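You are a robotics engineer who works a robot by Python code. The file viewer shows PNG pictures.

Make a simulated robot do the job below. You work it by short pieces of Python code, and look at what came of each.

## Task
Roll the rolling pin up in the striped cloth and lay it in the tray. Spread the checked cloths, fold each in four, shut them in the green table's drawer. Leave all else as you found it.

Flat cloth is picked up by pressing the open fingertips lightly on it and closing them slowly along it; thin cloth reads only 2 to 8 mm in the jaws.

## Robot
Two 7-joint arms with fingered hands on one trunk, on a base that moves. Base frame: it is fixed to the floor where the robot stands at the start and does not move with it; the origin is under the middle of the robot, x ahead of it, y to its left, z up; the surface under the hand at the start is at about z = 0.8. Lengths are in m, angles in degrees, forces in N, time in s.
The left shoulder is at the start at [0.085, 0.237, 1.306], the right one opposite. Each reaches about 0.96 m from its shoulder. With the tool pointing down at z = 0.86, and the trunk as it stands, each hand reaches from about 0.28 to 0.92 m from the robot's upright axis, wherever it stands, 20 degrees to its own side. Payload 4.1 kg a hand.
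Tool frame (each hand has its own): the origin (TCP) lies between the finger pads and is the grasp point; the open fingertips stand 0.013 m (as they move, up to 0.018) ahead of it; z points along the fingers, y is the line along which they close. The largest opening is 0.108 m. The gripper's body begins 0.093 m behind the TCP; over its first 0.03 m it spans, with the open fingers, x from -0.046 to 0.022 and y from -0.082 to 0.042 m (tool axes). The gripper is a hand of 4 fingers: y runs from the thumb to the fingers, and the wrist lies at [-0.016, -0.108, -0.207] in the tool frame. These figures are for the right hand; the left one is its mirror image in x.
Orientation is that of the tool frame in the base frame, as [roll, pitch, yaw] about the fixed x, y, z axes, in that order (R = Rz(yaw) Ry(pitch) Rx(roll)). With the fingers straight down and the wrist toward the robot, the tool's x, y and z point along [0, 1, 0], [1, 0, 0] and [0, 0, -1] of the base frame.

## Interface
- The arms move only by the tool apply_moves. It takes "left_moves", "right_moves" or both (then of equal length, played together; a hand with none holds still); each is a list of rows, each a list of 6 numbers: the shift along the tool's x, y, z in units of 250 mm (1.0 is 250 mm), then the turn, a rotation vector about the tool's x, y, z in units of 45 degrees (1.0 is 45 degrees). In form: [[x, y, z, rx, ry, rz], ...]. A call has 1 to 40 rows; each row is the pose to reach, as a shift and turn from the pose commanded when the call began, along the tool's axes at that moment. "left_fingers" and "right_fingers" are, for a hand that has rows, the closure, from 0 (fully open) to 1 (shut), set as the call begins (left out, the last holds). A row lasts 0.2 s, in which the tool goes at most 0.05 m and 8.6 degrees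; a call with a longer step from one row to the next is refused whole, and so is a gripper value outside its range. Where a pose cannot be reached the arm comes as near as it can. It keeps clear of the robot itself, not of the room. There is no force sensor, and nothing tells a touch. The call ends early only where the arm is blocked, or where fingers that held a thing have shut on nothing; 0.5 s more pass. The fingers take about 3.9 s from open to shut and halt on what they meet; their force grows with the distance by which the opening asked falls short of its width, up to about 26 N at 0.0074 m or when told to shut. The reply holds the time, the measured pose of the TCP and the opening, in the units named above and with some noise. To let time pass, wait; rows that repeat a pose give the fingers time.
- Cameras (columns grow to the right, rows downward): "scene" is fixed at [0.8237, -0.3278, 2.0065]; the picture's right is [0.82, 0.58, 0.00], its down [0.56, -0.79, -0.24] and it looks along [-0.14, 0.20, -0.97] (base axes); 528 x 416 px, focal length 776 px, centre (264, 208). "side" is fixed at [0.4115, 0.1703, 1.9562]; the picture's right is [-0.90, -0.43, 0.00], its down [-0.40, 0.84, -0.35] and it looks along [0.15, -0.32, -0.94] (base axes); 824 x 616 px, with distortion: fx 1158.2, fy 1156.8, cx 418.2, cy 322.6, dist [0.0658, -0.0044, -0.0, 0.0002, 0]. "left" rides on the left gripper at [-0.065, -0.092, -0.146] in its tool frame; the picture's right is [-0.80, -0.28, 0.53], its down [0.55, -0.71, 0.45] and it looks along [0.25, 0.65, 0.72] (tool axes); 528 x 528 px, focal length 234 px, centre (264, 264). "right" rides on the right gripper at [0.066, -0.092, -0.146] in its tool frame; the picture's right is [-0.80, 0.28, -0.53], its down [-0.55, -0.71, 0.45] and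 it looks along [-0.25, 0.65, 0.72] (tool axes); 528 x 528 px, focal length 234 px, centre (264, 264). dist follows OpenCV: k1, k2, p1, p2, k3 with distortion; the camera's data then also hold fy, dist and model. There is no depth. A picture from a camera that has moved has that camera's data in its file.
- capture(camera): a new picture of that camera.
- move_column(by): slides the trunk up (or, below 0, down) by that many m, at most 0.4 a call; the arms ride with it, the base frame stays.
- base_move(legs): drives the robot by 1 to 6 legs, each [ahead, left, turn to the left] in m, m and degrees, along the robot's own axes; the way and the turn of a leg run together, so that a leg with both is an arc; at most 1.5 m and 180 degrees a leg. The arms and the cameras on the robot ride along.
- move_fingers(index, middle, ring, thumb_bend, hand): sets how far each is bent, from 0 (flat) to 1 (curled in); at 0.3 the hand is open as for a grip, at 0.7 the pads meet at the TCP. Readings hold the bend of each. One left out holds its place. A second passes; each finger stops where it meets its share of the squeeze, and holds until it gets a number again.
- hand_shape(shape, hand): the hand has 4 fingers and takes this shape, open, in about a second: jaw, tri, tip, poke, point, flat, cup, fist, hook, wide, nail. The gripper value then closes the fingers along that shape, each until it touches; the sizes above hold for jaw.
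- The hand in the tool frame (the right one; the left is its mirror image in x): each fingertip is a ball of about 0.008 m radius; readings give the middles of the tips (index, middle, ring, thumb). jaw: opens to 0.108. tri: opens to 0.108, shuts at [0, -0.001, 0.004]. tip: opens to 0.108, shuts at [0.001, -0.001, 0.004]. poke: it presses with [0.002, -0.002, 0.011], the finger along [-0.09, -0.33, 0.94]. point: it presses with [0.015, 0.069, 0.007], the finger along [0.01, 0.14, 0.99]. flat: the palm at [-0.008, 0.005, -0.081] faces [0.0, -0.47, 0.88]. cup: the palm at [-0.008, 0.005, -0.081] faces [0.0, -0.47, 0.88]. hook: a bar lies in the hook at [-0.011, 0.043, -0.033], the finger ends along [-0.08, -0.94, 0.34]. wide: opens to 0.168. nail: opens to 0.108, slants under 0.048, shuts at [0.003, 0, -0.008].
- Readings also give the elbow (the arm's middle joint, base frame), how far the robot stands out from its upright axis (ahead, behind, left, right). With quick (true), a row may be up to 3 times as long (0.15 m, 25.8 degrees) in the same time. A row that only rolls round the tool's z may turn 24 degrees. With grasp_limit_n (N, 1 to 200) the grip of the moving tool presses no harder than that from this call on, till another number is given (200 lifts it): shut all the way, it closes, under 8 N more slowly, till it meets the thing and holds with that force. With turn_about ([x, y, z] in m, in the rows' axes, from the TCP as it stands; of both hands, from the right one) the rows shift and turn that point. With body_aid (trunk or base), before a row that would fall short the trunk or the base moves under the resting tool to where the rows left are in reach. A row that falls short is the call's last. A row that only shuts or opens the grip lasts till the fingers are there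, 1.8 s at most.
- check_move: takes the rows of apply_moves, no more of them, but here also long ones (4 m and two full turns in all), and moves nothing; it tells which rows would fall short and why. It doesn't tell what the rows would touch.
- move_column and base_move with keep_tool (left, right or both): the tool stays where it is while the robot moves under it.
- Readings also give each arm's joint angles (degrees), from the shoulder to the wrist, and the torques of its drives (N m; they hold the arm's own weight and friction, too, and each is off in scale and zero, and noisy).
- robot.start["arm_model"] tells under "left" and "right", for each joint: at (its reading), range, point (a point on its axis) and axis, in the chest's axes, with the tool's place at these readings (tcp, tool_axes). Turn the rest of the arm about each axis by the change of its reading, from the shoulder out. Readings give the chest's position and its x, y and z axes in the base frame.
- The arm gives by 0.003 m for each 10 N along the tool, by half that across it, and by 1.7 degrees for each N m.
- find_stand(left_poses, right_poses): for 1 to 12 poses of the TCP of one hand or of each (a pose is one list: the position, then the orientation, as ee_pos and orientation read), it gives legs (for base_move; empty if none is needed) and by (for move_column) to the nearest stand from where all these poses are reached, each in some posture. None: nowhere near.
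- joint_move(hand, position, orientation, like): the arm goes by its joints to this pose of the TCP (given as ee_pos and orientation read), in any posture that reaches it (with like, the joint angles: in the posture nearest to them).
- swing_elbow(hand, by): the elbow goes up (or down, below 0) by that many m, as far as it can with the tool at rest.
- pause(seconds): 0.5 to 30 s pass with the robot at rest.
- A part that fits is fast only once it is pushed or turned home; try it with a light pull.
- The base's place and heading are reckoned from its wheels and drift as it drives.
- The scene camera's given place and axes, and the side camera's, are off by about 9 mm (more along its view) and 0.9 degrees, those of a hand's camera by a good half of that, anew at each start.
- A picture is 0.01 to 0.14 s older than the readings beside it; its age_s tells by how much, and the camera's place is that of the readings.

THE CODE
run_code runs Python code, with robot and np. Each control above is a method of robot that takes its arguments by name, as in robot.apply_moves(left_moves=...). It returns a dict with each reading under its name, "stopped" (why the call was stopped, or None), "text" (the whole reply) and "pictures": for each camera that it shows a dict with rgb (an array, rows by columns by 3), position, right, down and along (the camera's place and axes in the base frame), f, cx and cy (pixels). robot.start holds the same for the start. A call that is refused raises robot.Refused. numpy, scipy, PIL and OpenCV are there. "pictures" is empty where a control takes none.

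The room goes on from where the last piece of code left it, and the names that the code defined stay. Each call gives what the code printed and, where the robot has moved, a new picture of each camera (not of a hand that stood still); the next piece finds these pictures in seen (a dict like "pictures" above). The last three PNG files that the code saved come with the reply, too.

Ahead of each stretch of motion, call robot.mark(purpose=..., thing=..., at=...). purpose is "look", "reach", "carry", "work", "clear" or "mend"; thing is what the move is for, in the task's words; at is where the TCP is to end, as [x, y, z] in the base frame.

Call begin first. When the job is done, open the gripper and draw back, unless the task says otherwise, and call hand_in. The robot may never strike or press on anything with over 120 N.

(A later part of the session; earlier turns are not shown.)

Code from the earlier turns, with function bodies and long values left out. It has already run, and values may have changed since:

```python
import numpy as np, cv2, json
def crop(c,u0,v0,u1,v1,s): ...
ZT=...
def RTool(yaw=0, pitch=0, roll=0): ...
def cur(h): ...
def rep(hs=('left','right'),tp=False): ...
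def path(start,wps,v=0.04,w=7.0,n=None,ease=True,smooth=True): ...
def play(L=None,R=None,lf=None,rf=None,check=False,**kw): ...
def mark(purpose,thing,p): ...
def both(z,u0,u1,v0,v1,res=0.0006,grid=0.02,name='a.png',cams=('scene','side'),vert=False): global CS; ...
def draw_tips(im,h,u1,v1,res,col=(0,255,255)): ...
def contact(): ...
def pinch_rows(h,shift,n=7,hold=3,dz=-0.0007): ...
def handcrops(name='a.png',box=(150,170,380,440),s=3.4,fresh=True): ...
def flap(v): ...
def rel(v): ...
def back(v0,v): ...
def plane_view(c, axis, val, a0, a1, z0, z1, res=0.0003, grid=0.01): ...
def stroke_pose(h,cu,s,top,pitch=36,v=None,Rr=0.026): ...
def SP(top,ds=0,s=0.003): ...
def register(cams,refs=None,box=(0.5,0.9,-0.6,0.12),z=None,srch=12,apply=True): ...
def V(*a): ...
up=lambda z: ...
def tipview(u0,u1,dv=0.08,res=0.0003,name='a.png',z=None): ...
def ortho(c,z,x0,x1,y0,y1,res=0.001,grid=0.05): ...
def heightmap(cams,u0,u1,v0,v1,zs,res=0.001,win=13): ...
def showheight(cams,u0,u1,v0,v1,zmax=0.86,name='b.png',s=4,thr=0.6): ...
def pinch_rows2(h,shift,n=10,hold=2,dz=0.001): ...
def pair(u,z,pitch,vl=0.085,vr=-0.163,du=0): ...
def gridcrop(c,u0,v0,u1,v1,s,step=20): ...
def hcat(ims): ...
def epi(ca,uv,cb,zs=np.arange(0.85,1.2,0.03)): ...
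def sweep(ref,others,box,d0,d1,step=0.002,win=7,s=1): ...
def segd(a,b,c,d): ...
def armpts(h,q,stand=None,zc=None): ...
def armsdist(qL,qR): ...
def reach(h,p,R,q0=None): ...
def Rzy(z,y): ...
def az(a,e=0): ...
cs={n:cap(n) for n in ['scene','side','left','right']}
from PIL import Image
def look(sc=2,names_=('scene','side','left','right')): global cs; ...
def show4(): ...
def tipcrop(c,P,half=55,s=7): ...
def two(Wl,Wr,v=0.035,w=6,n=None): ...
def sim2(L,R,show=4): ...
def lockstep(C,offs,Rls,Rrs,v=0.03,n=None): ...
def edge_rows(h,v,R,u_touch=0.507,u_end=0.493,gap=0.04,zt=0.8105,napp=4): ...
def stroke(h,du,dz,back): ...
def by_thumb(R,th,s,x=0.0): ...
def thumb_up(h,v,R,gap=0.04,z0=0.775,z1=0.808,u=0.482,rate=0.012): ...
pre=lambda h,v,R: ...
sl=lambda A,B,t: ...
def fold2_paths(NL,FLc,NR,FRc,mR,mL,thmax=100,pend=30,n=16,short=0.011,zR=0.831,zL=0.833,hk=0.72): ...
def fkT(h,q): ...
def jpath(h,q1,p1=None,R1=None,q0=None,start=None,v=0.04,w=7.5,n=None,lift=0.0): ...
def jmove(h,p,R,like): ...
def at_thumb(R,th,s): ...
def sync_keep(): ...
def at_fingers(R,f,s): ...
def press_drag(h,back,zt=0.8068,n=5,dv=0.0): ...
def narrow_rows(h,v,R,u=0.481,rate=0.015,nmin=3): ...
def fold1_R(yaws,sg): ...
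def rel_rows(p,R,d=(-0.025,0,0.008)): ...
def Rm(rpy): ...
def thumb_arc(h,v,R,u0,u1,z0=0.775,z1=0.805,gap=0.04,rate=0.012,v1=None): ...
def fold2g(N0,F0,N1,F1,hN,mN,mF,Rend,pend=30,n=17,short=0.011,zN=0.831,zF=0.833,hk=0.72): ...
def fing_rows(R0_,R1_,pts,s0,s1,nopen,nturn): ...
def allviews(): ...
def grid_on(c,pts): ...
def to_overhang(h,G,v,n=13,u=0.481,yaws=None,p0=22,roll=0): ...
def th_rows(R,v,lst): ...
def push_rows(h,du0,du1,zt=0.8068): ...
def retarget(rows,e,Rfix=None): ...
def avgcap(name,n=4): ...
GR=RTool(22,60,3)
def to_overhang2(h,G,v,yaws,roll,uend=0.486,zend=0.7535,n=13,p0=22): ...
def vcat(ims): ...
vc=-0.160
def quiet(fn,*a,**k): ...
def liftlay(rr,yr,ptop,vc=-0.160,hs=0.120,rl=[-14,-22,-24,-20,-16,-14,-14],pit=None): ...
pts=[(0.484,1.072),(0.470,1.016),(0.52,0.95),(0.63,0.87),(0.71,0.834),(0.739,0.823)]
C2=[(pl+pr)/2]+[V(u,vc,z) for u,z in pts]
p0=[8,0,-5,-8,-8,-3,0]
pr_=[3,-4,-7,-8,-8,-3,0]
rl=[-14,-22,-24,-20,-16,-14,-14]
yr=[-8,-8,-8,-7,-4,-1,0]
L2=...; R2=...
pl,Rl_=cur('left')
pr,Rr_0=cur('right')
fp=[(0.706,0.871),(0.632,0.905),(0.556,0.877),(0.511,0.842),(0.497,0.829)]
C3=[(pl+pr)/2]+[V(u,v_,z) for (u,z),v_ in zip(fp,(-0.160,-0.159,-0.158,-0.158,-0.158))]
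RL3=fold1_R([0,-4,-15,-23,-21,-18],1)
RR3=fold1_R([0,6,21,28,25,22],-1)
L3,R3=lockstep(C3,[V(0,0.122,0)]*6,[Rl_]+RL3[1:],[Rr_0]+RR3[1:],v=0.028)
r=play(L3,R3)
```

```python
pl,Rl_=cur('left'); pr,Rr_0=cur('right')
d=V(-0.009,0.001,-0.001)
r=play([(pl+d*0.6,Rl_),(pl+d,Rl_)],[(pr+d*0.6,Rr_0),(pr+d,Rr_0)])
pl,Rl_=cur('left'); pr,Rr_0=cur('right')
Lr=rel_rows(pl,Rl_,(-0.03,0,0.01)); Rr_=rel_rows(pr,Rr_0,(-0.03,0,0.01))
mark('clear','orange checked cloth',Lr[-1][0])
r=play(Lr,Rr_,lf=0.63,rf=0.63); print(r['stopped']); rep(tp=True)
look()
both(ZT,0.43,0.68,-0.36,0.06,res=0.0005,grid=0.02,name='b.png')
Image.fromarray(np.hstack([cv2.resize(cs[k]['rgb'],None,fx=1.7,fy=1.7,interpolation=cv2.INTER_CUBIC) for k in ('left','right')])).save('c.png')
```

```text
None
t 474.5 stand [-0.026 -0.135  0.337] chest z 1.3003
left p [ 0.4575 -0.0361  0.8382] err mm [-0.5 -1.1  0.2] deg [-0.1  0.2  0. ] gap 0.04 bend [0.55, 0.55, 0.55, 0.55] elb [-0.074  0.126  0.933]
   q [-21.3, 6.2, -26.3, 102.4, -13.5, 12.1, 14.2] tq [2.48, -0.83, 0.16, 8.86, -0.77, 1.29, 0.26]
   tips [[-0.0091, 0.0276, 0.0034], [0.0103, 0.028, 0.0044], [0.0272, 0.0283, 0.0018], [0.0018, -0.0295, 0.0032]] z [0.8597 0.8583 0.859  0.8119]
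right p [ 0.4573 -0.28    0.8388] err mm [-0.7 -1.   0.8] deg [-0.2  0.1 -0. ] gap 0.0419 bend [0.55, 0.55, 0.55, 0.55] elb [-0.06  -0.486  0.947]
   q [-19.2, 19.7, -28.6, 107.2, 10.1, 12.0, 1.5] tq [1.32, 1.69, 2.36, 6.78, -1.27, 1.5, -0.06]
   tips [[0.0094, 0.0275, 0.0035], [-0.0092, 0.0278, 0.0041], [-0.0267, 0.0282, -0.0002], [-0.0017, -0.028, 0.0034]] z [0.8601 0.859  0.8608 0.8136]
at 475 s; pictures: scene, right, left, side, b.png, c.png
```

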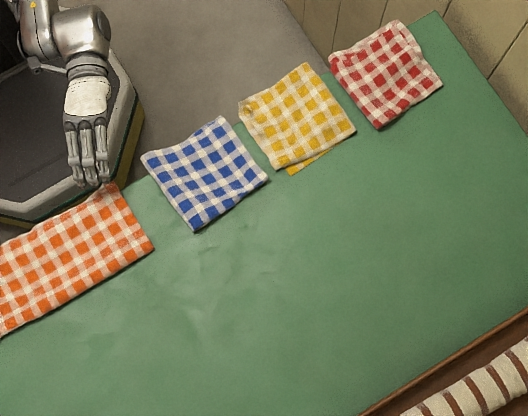

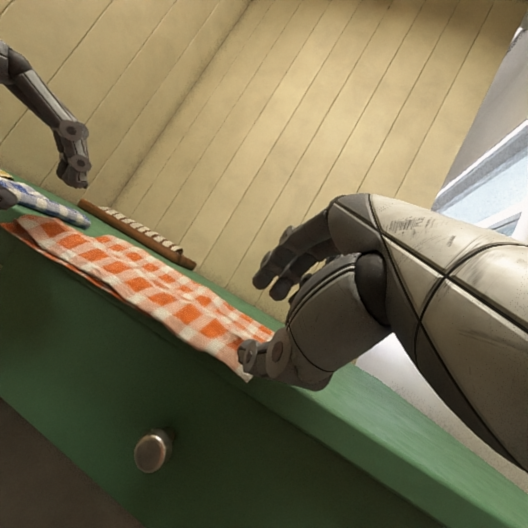

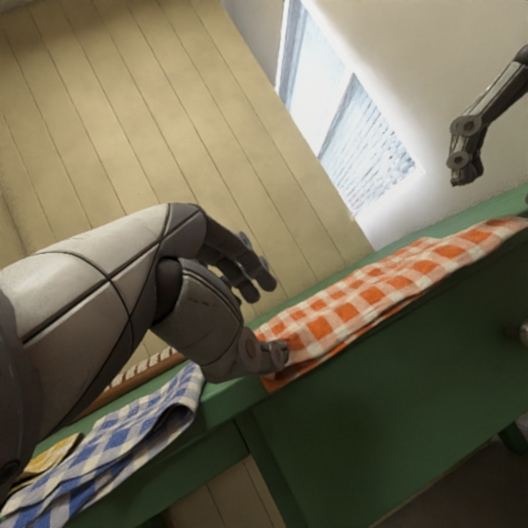

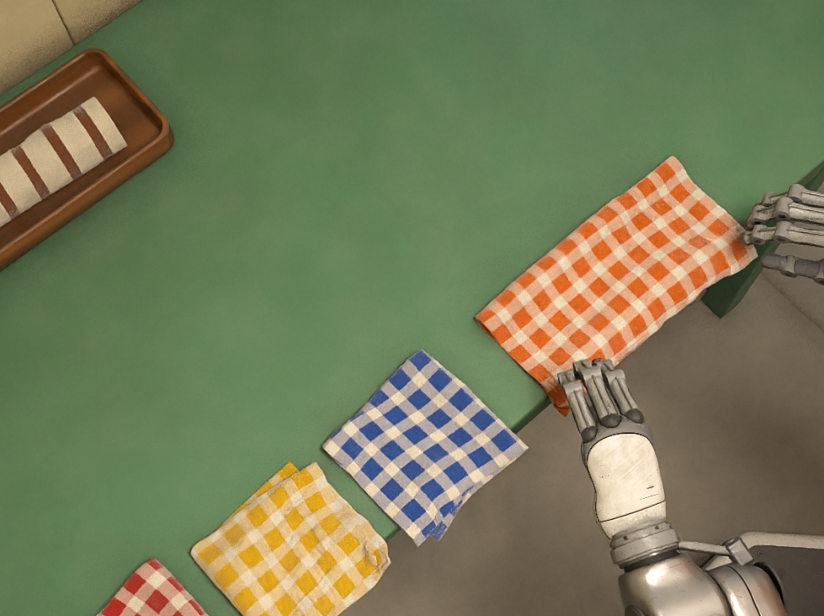

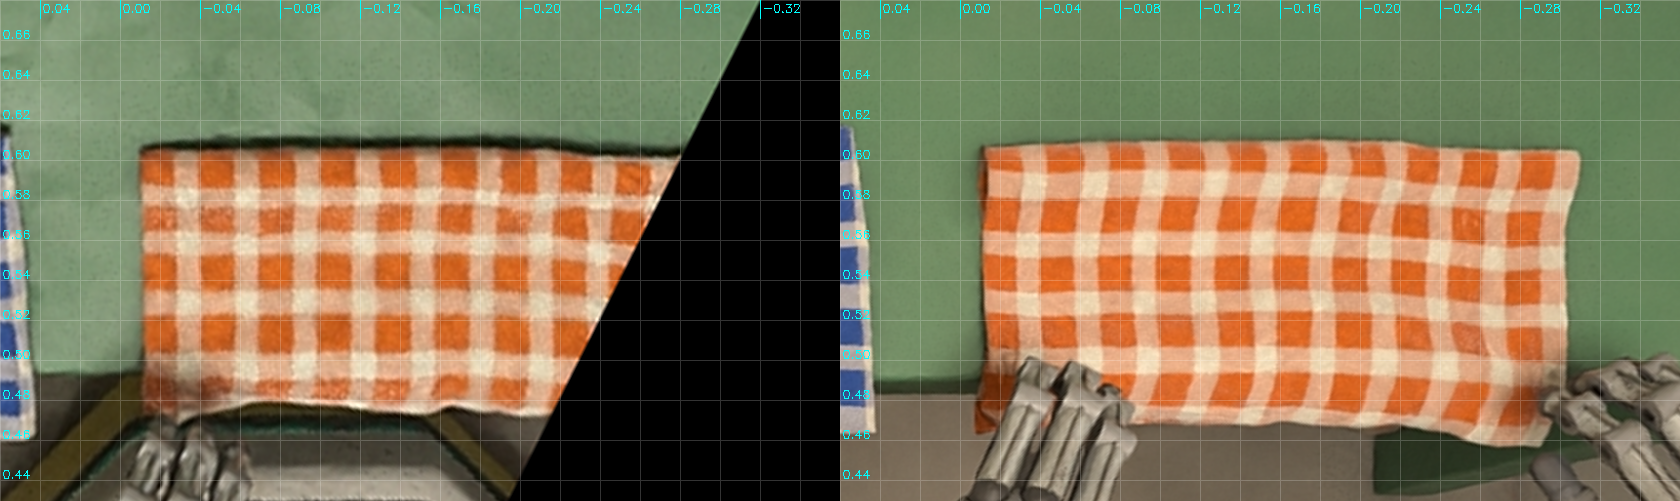

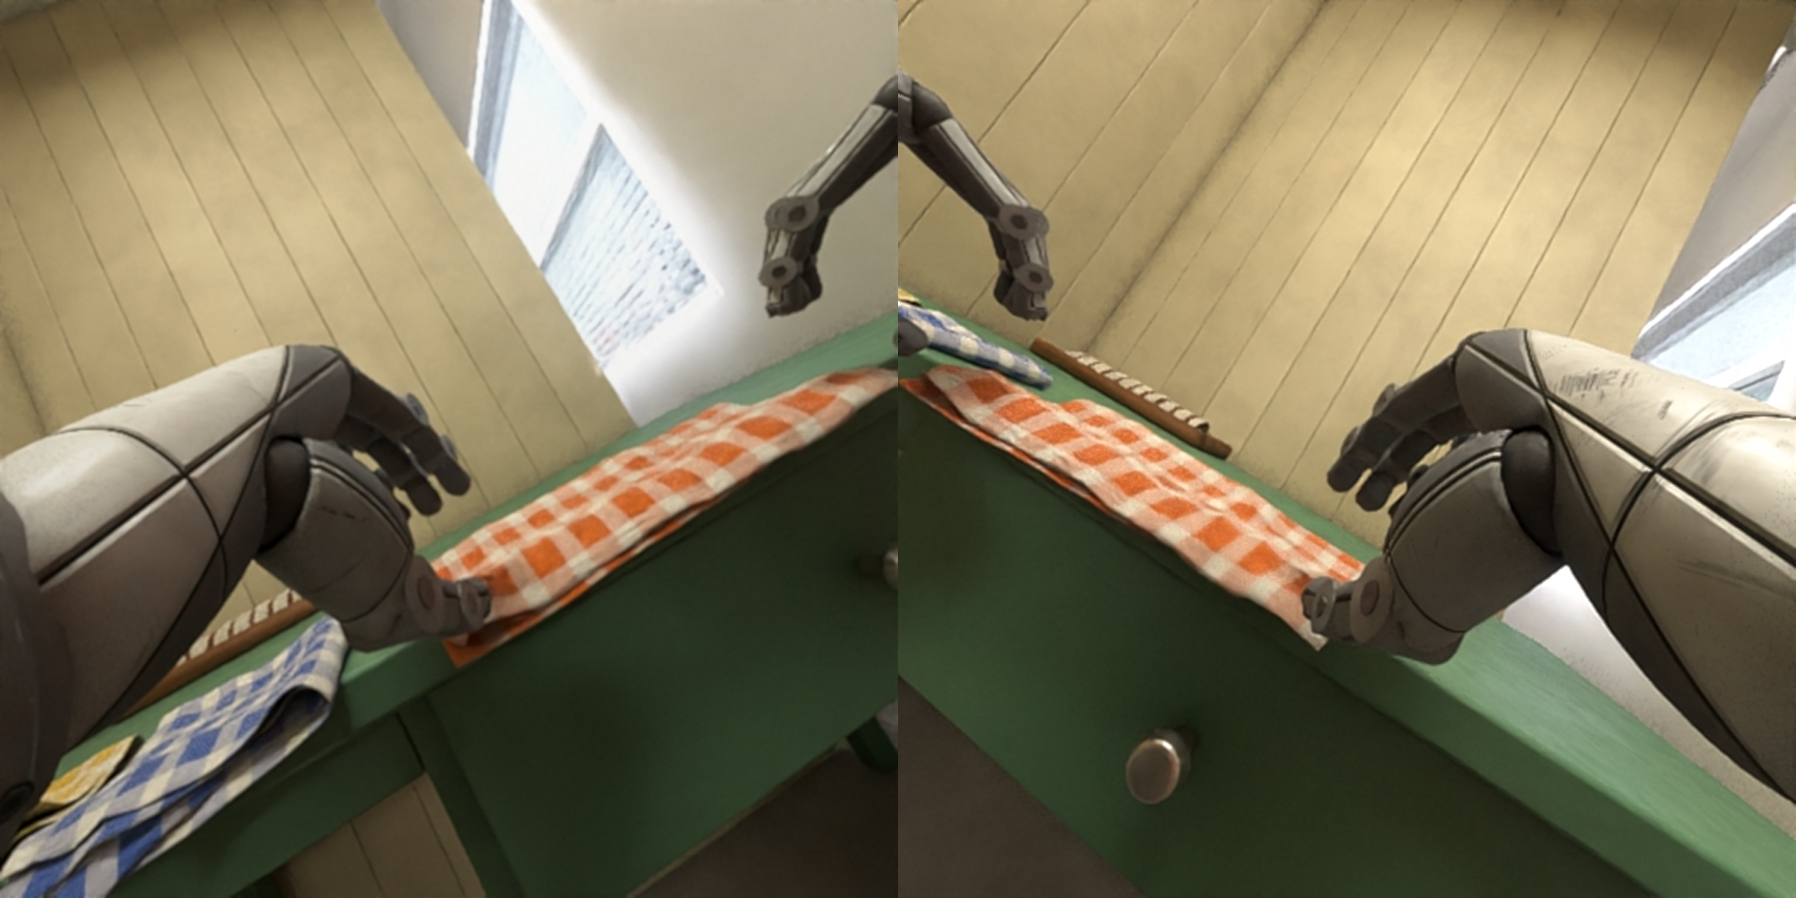

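```python
cr=avgcap('right'); cl=avgcap('left')
a=plane_view(cl,'u',0.466,-0.33,-0.15,0.76,0.83,0.0002); b=plane_view(cr,'u',0.466,-0.33,-0.15,0.76,0.83,0.0002)
a2=plane_view(cl,'u',0.47,-0.17,0.01,0.76,0.83,0.0002); b2=plane_view(cr,'u',0.47,-0.17,0.01,0.76,0.83,0.0002)
Image.fromarray(vcat([hcat([a,b]),hcat([a2,b2])])).save('b.png')
Image.fromarray(hcat([crop(cr,150,290,290,400,6),crop(cl,420,195,528,305,6)])).save('c.png')
Image.fromarray(ortho(avgcap('side'),ZT,0.44,0.63,-0.33,-0.17,0.0002,0.01)).save('a.png')
```

```text
at 475 s; pictures: b.png, c.png, a.png
```

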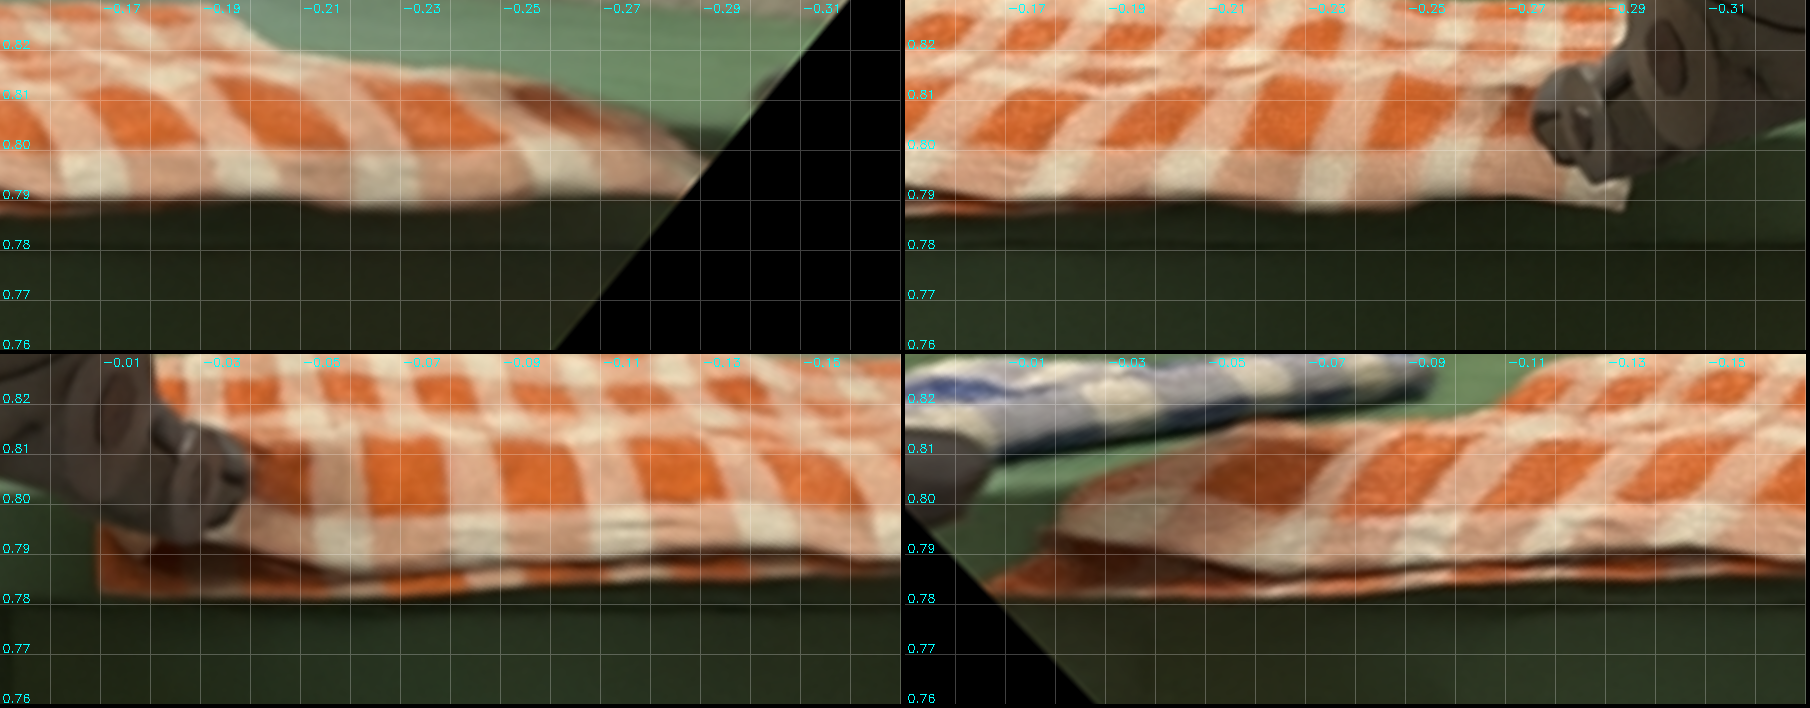

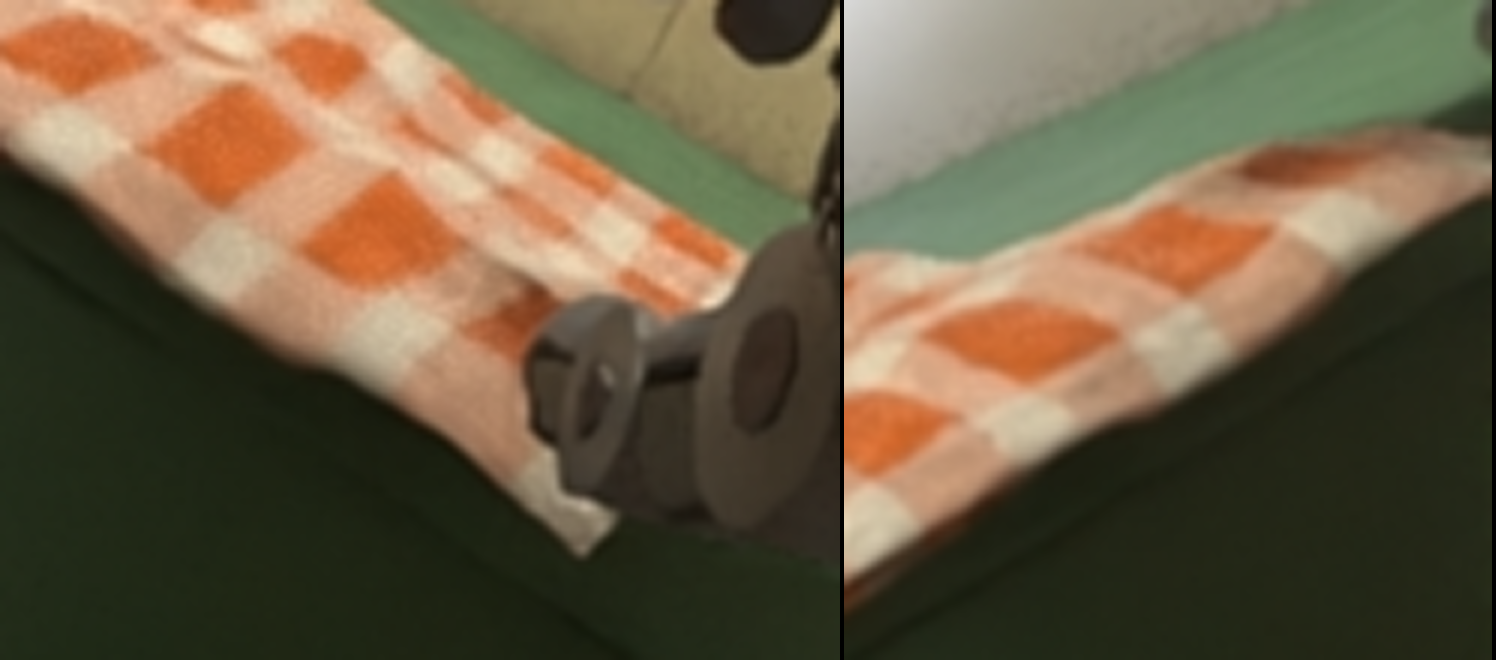

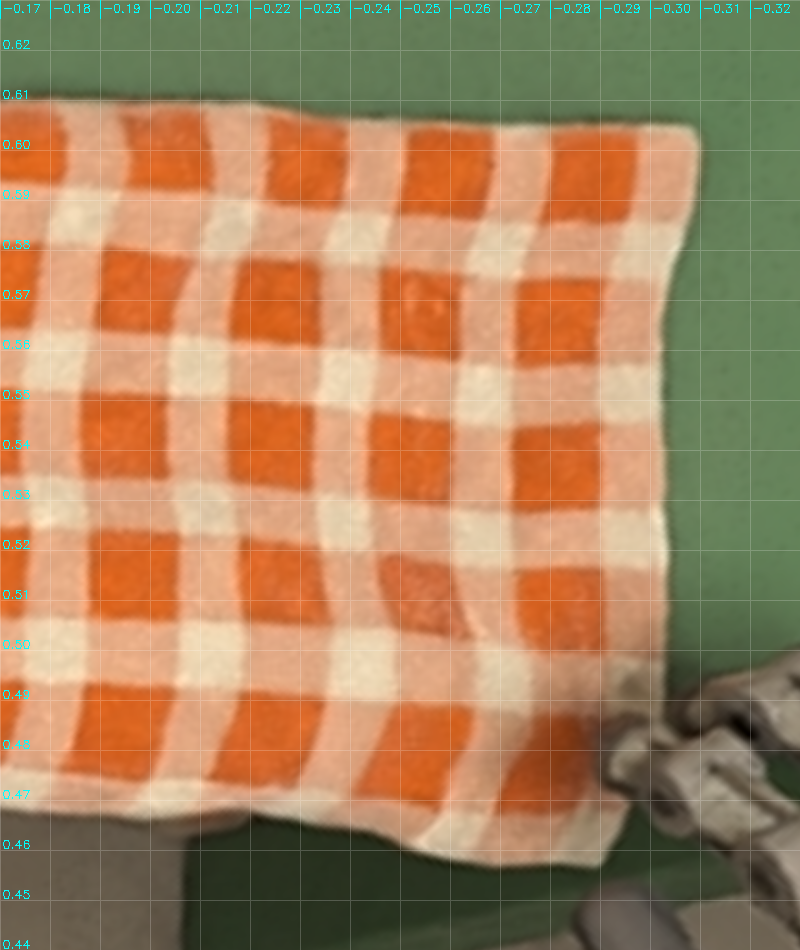

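```python
PLf=RTool(-94,0.7)
pl,Rl_=cur('left'); pr,Rr_0=cur('right')
tgt=V(0.589,-0.267,0.8128)
Wl=[(V(0.475,-0.045,0.862),RTool(-20,46,-5)),(V(0.535,-0.10,0.885),RTool(-30,20)),(V(0.575,-0.19,0.875),RTool(-60,3)),(tgt+V(0,0.004,0.026),PLf)]
Lr=path(cur('left'),Wl,v=0.03,w=7)
vR=-0.283
Wr=[(by_thumb(sl(Rr_0,GR,0.5),V(0.437,vR-0.001,0.795),0.028),sl(Rr_0,GR,0.5)),(by_thumb(GR,V(0.448,vR,0.772),0.028),GR),(by_thumb(GR,V(0.4798,vR,0.7735),0.028),GR)]
Rr_=path(cur('right'),Wr,v=0.016,w=6)
print(len(Lr),len(Rr_))
Rr_=Rr_+[Rr_[-1]]*(len(Lr)-len(Rr_))
# preview of the fold too
sim2(Lr,Rr_,show=3)
r=play(Lr,Rr_,check=True)
```

```text
17 7
0 [ 0.464 -0.038  0.848] err 0.000 [-20   8 -27 106 -14   4  16] elb [-0.067  0.136  0.931]
3 [ 0.507 -0.069  0.878] err 0.000 [ -3  17 -37 116 -10 -35  24] elb [0.043 0.197 0.927]
6 [ 0.545 -0.117  0.884] err 0.000 [ 17  20 -44 113   8 -58  22] elb [0.179 0.206 0.955]
9 [ 0.569 -0.171  0.878] err 0.000 [ 33  20 -50 102  32 -61  10] elb [0.281 0.193 1.007]
12 [ 0.582 -0.219  0.866] err 0.000 [ 45  17 -55  89  53 -59 -10] elb [0.341 0.157 1.054]
15 [ 0.589 -0.258  0.842] err 0.000 [ 54  11 -58  71  73 -59 -37] elb [0.373 0.1   1.088]
16 [ 0.589 -0.263  0.839] err 0.000 [ 55  10 -58  69  75 -59 -40] elb [0.376 0.091 1.092]
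0 [ 0.453 -0.279  0.832] err 0.000 [-19  19 -29 106  10  14   1] elb [-0.063 -0.482  0.946]
3 [ 0.461 -0.279  0.798] err 0.000 [-17  16 -29  96  11  24  -3] elb [-0.049 -0.464  0.937]
6 [ 0.49  -0.279  0.799] err 0.000 [-14  16 -29  93  12  23  -2] elb [-0.023 -0.463  0.932]
9 [ 0.49  -0.279  0.799] err 0.000 [-14  16 -29  93  12  23  -2] elb [-0.023 -0.463  0.932]
12 [ 0.49  -0.279  0.799] err 0.000 [-14  16 -29  93  12  23  -2] elb [-0.023 -0.463  0.932]
15 [ 0.49  -0.279  0.799] err 0.000 [-14  16 -29  93  12  23  -2] elb [-0.023 -0.463  0.932]
16 [ 0.49  -0.279  0.799] err 0.000 [-14  16 -29  93  12  23  -2] elb [-0.023 -0.463  0.932]
min arm dist 0.156
every row is in reach
left fingertips at the last pose, as now bent (base frame): [[0.415, -0.501, 0.835], [0.432, -0.51, 0.834], [0.448, -0.518, 0.838], [0.451, -0.456, 0.835]]
right fingertips at the last pose, as now bent (base frame): [[0.356, -0.447, 0.822], [0.356, -0.465, 0.822], [0.354, -0.484, 0.823], [0.327, -0.458, 0.774]]
at 475 s; pictures: scene, side
```

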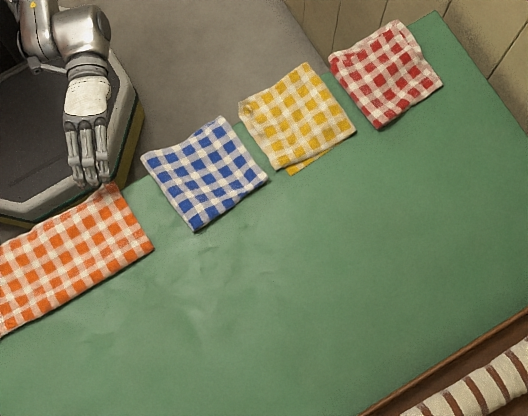

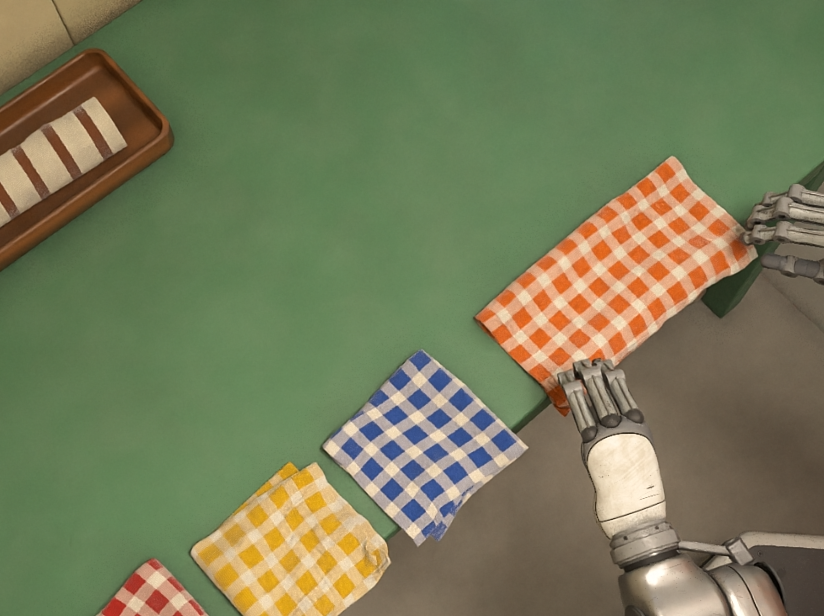

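```python
Rr_=path(cur('right'),Wr,v=0.016,w=6,n=13); Rr_=Rr_+[Rr_[-1]]*(len(Lr)-len(Rr_))
mark('reach','orange checked cloth',Rr_[-1][0])
r=play(Lr,Rr_,lf=0.667,rf=0.63); print(r['stopped']); rep(tp=True)
look()
cr=avgcap('right')
Image.fromarray(hcat([crop(cr,170,230,330,380,5),plane_view(cr,'u',0.47,-0.33,-0.17,0.75,0.85,0.0002)])).save('a.png')
Image.fromarray(hcat([ortho(cs['left'],ZT,0.44,0.65,-0.34,-0.17,0.0003,0.01),ortho(cs['side'],ZT,0.44,0.65,-0.34,-0.17,0.0003,0.01)])).save('b.png')
```

```text
None
t 478.6 stand [-0.026 -0.135  0.337] chest z 1.3003
left p [ 0.5885 -0.2635  0.8388] err mm [-0.5 -0.5  0. ] deg [-0.1 -0.1  0.2] gap 0.0352 bend [0.57, 0.57, 0.57, 0.57] elb [0.373 0.092 1.085]
   q [53.5, 9.4, -57.0, 70.1, 72.5, -60.1, -39.6] tq [24.63, 0.48, 6.77, 6.03, -0.46, 0.72, 0.13]
   tips [[-0.0082, 0.0255, 0.0041], [0.01, 0.0253, 0.0057], [0.0278, 0.0258, 0.0012], [0.0024, -0.0262, 0.0032]] z [0.835  0.8335 0.838  0.8352]
right p [ 0.4903 -0.2799  0.7996] err mm [-0.1 -1.1  0.4] deg [-0.1  0.2 -0.2] gap 0.0419 bend [0.55, 0.55, 0.55, 0.55] elb [-0.024 -0.462  0.932]
   q [-14.2, 15.7, -28.3, 94.0, 11.3, 22.6, -2.1] tq [2.82, 1.5, 1.93, 6.85, -1.26, 1.48, -0.1]
   tips [[0.0094, 0.0275, 0.0035], [-0.0092, 0.0278, 0.0041], [-0.0267, 0.0282, -0.0002], [-0.0017, -0.028, 0.0034]] z [0.8218 0.8213 0.8234 0.7737]
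at 479 s; pictures: scene, right, left, side, a.png, b.png
```

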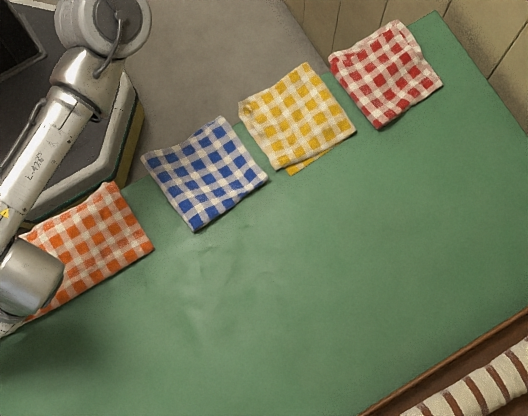

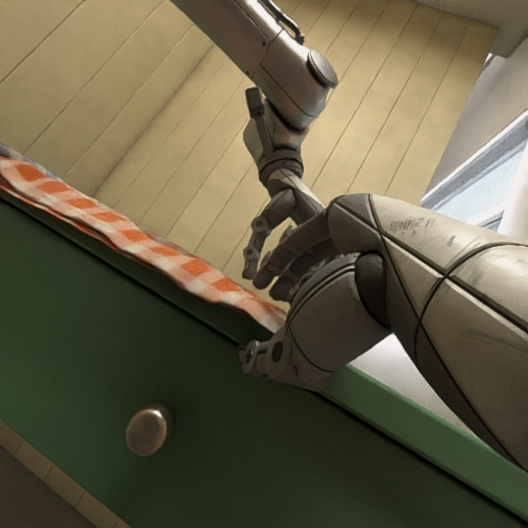

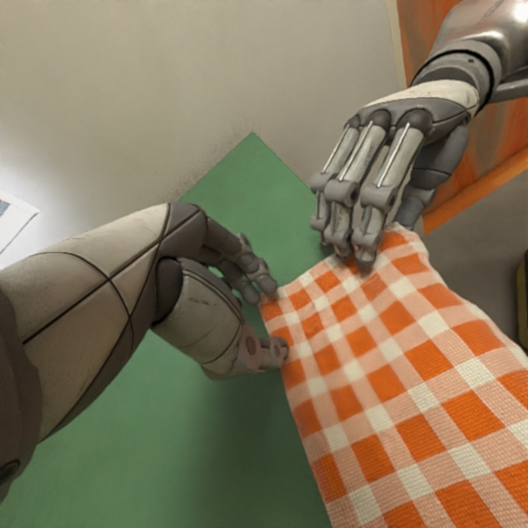

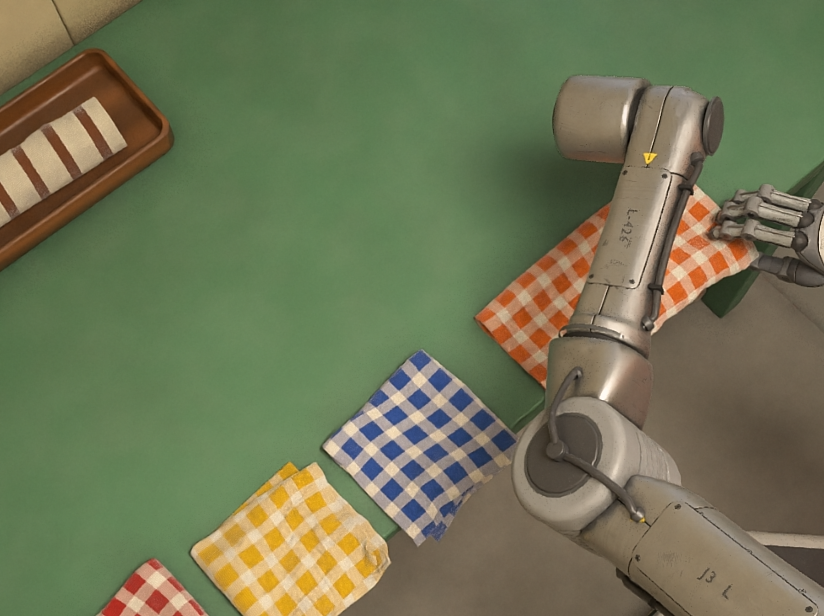

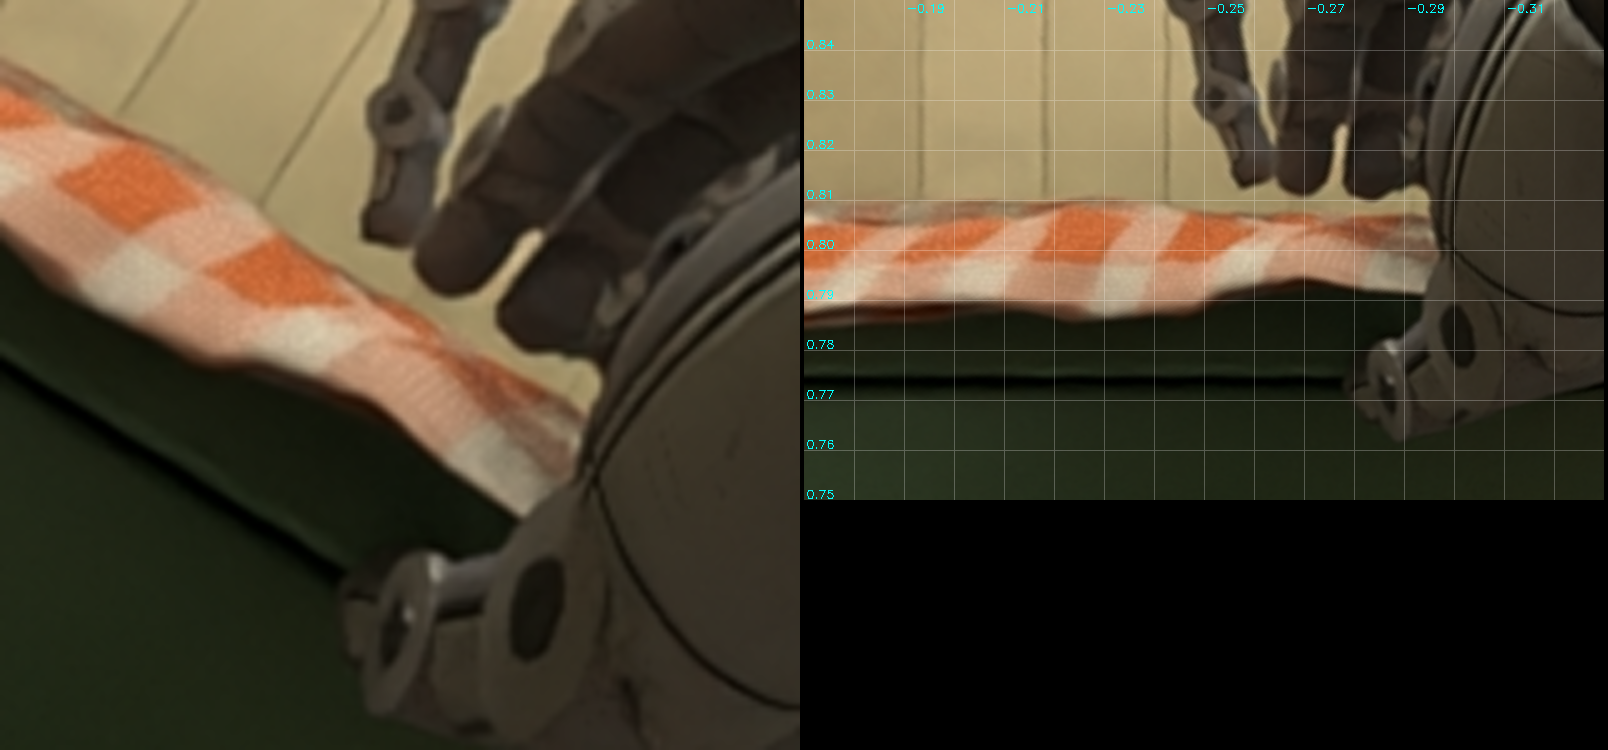

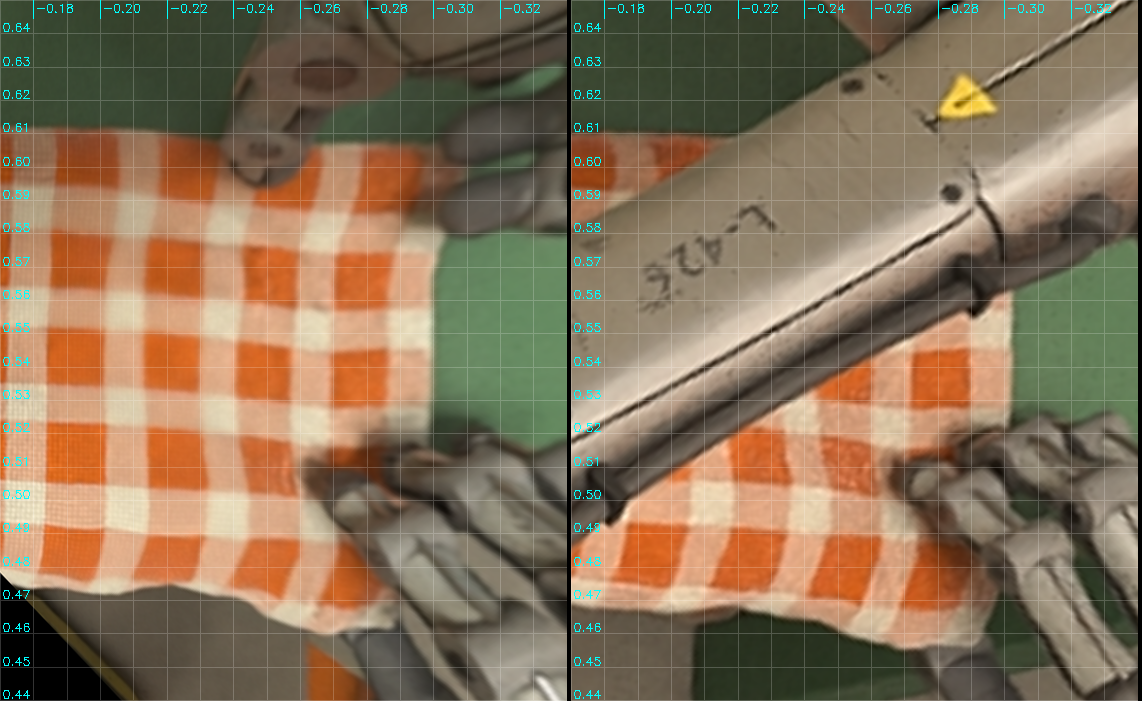

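```python
Rr_=thumb_arc('right',vR,GR,0.4798,0.4785,z0=0.775,z1=0.808,gap=0.041,rate=0.0115)
n=len(Rr_); print(n)
pl,Rl_=cur('left'); tgt=V(0.588,-0.2645,0.8128)
tt=np.clip((np.arange(1,n+1))/(n-0.0),0,1); tt=tt*tt*(3-2*tt)
Lr=[(pl+(tgt-pl)*t_,PLf) for t_ in tt]
mark('reach','orange checked cloth',tgt)
r=play(Lr,Rr_,rf=1,grasp_limit_n=7); print(r['stopped']); rep(tp=True)
look()
Image.fromarray(hcat([ortho(cs['left'],ZT,0.44,0.65,-0.34,-0.17,0.0003,0.01),crop(cs['right'],170,230,330,380,5)])).save('b.png')
```

```text
12
None
t 481.5 stand [-0.026 -0.135  0.337] chest z 1.3004
left p [ 0.5883 -0.2648  0.8143] err mm [ 0.3 -0.3  1.5] deg [-0.  -0.1  0.2] gap 0.0363 bend [0.57, 0.57, 0.57, 0.57] elb [0.368 0.082 1.078]
   q [52.7, 7.6, -57.5, 65.8, 72.8, -58.3, -42.9] tq [23.15, 0.2, 5.5, 4.72, -0.62, 0.5, 0.17]
   tips [[-0.0088, 0.0259, 0.0035], [0.0103, 0.0256, 0.0037], [0.0278, 0.0258, 0.0012], [0.0024, -0.0262, 0.0032]] z [0.8111 0.8109 0.8135 0.8108]
right p [ 0.4788 -0.2833  0.8145] err mm [-0.1 -0.3 -0.2] deg [-0.1  0.2 -0.2] gap 0.0 bend [0.7, 0.7, 0.71, 0.7] elb [-0.04  -0.466  0.936]
   q [-16.3, 16.4, -27.9, 98.0, 10.5, 20.7, -1.7] tq [2.25, 1.15, 1.76, 7.14, -1.34, 1.42, -0.06]
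   tips [[0.0085, 0.0051, 0.0052], [-0.0101, 0.0023, 0.0055], [-0.0268, 0.0004, 0.001], [-0.0005, -0.0123, 0.0033]] z [0.8165 0.8135 0.8136 0.8022]
at 482 s; pictures: scene, right, left, side, b.png
```

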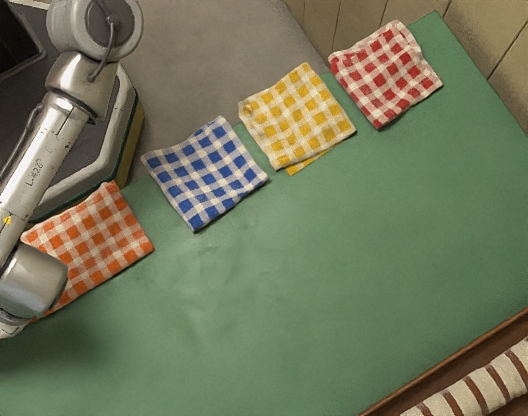

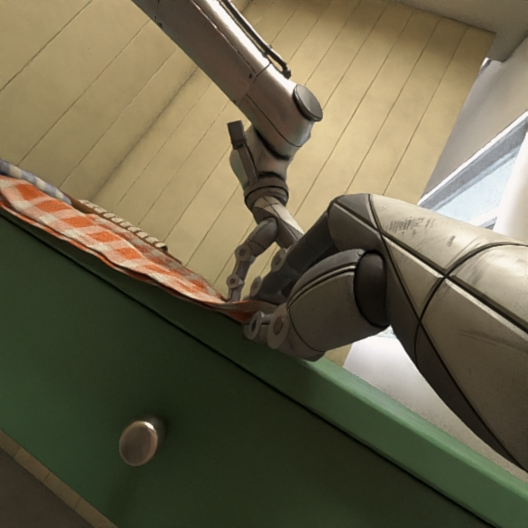

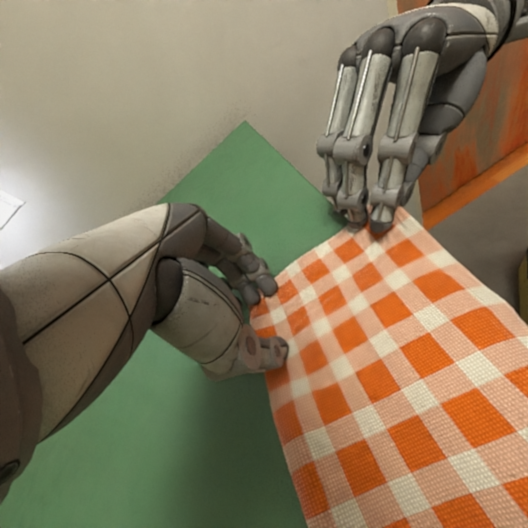

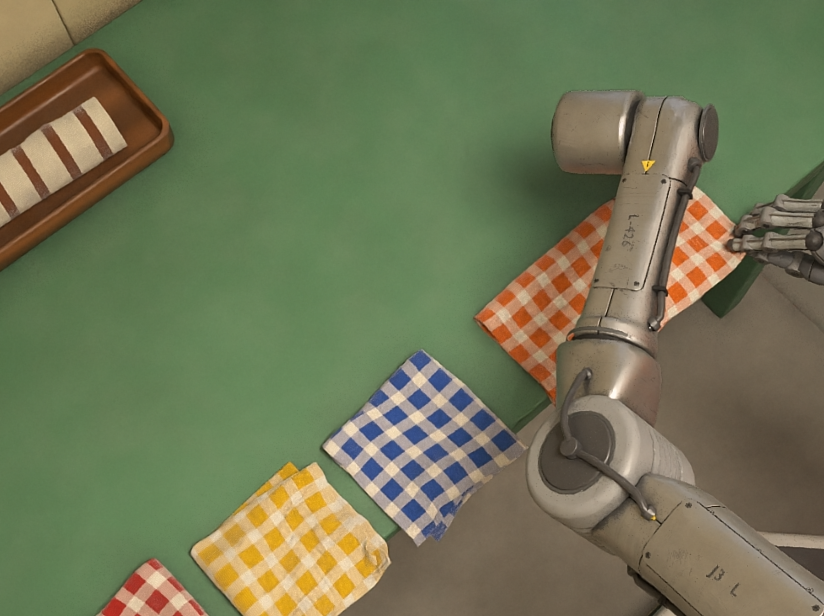

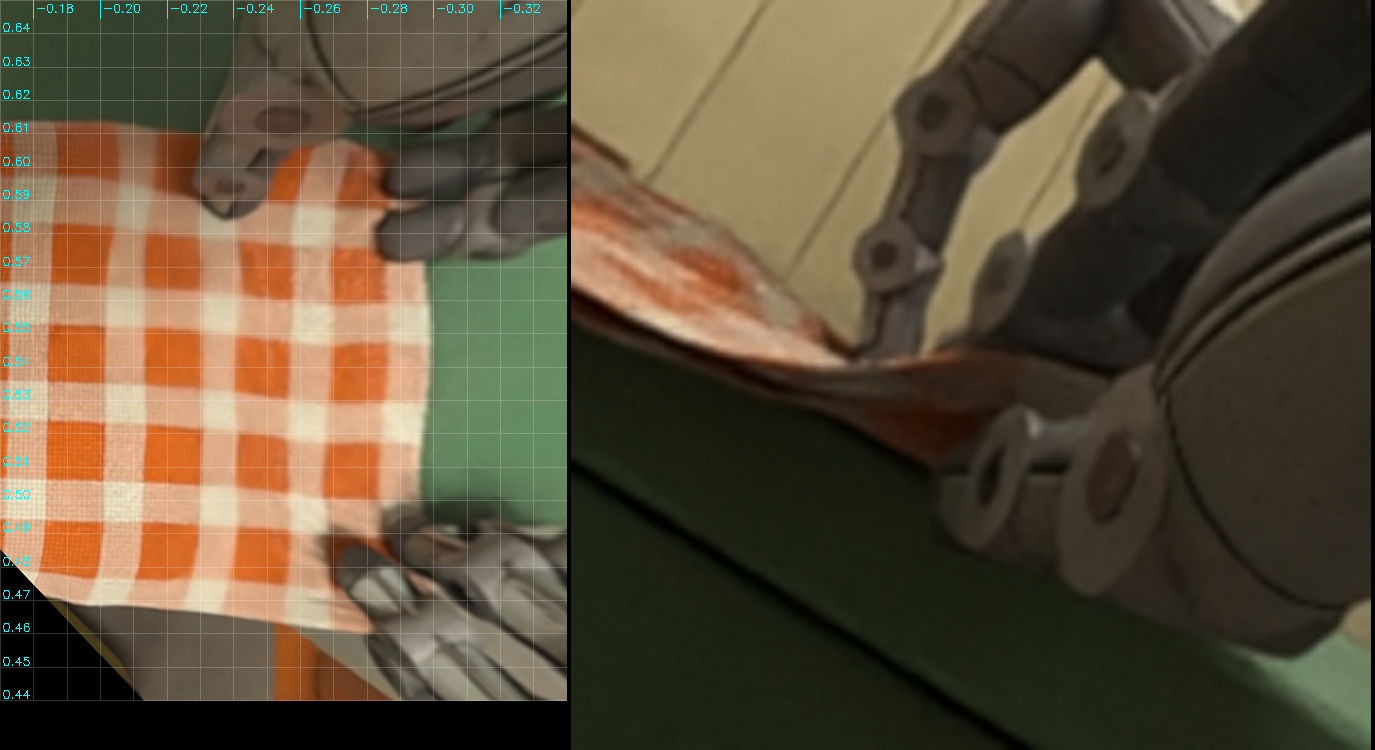

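```python
Lr=pinch_rows2('left',-0.016,n=7,hold=3,dz=0)
mark('reach','orange checked cloth',Lr[-1][0])
r=play(Lr,None,lf=1,grasp_limit_n=7); print(r['stopped']); rep(tp=True)
look()
Image.fromarray(hcat([ortho(cs['left'],ZT,0.44,0.65,-0.34,-0.17,0.0003,0.01),crop(cs['left'],210,240,360,390,5),crop(cs['right'],170,230,330,380,4)])).save('b.png')
both(ZT,0.43,0.68,-0.36,0.06,res=0.0005,grid=0.02,name='a.png')
```

```text
None
t 484.0 stand [-0.026 -0.135  0.337] chest z 1.3004
left p [ 0.5881 -0.251   0.8156] err mm [-1.  -2.4  2.8] deg [-0.3  0.   0.1] gap 0.0 bend [0.68, 0.7, 0.71, 0.7] elb [0.366 0.095 1.076]
   q [51.8, 9.5, -57.0, 68.0, 73.2, -58.9, -43.1] tq [20.64, 3.4, 4.44, 2.27, -1.26, -0.21, -0.13]
   tips [[-0.0111, 0.0043, 0.0045], [0.0091, 0.0045, 0.0053], [0.0268, 0.001, 0.0016], [-0.0003, -0.0104, 0.0032]] z [0.8112 0.8104 0.814  0.8122]
right p [ 0.4791 -0.2838  0.8147] err mm [ 0.2 -0.8  0. ] deg [-0.1  0.1 -0.2] gap 0.0 bend [0.7, 0.7, 0.71, 0.7] elb [-0.038 -0.467  0.936]
   q [-16.3, 16.4, -27.9, 98.0, 10.6, 20.8, -1.6] tq [1.18, 1.6, 1.87, 6.48, -1.22, 1.24, -0.07]
   tips [[0.0092, 0.0037, 0.0041], [-0.0095, 0.0058, 0.0057], [-0.0268, 0.0004, 0.001], [0.0017, -0.0096, 0.0042]] z [0.8161 0.8166 0.8138 0.8043]
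at 484 s; pictures: scene, left, side, b.png, a.png
```

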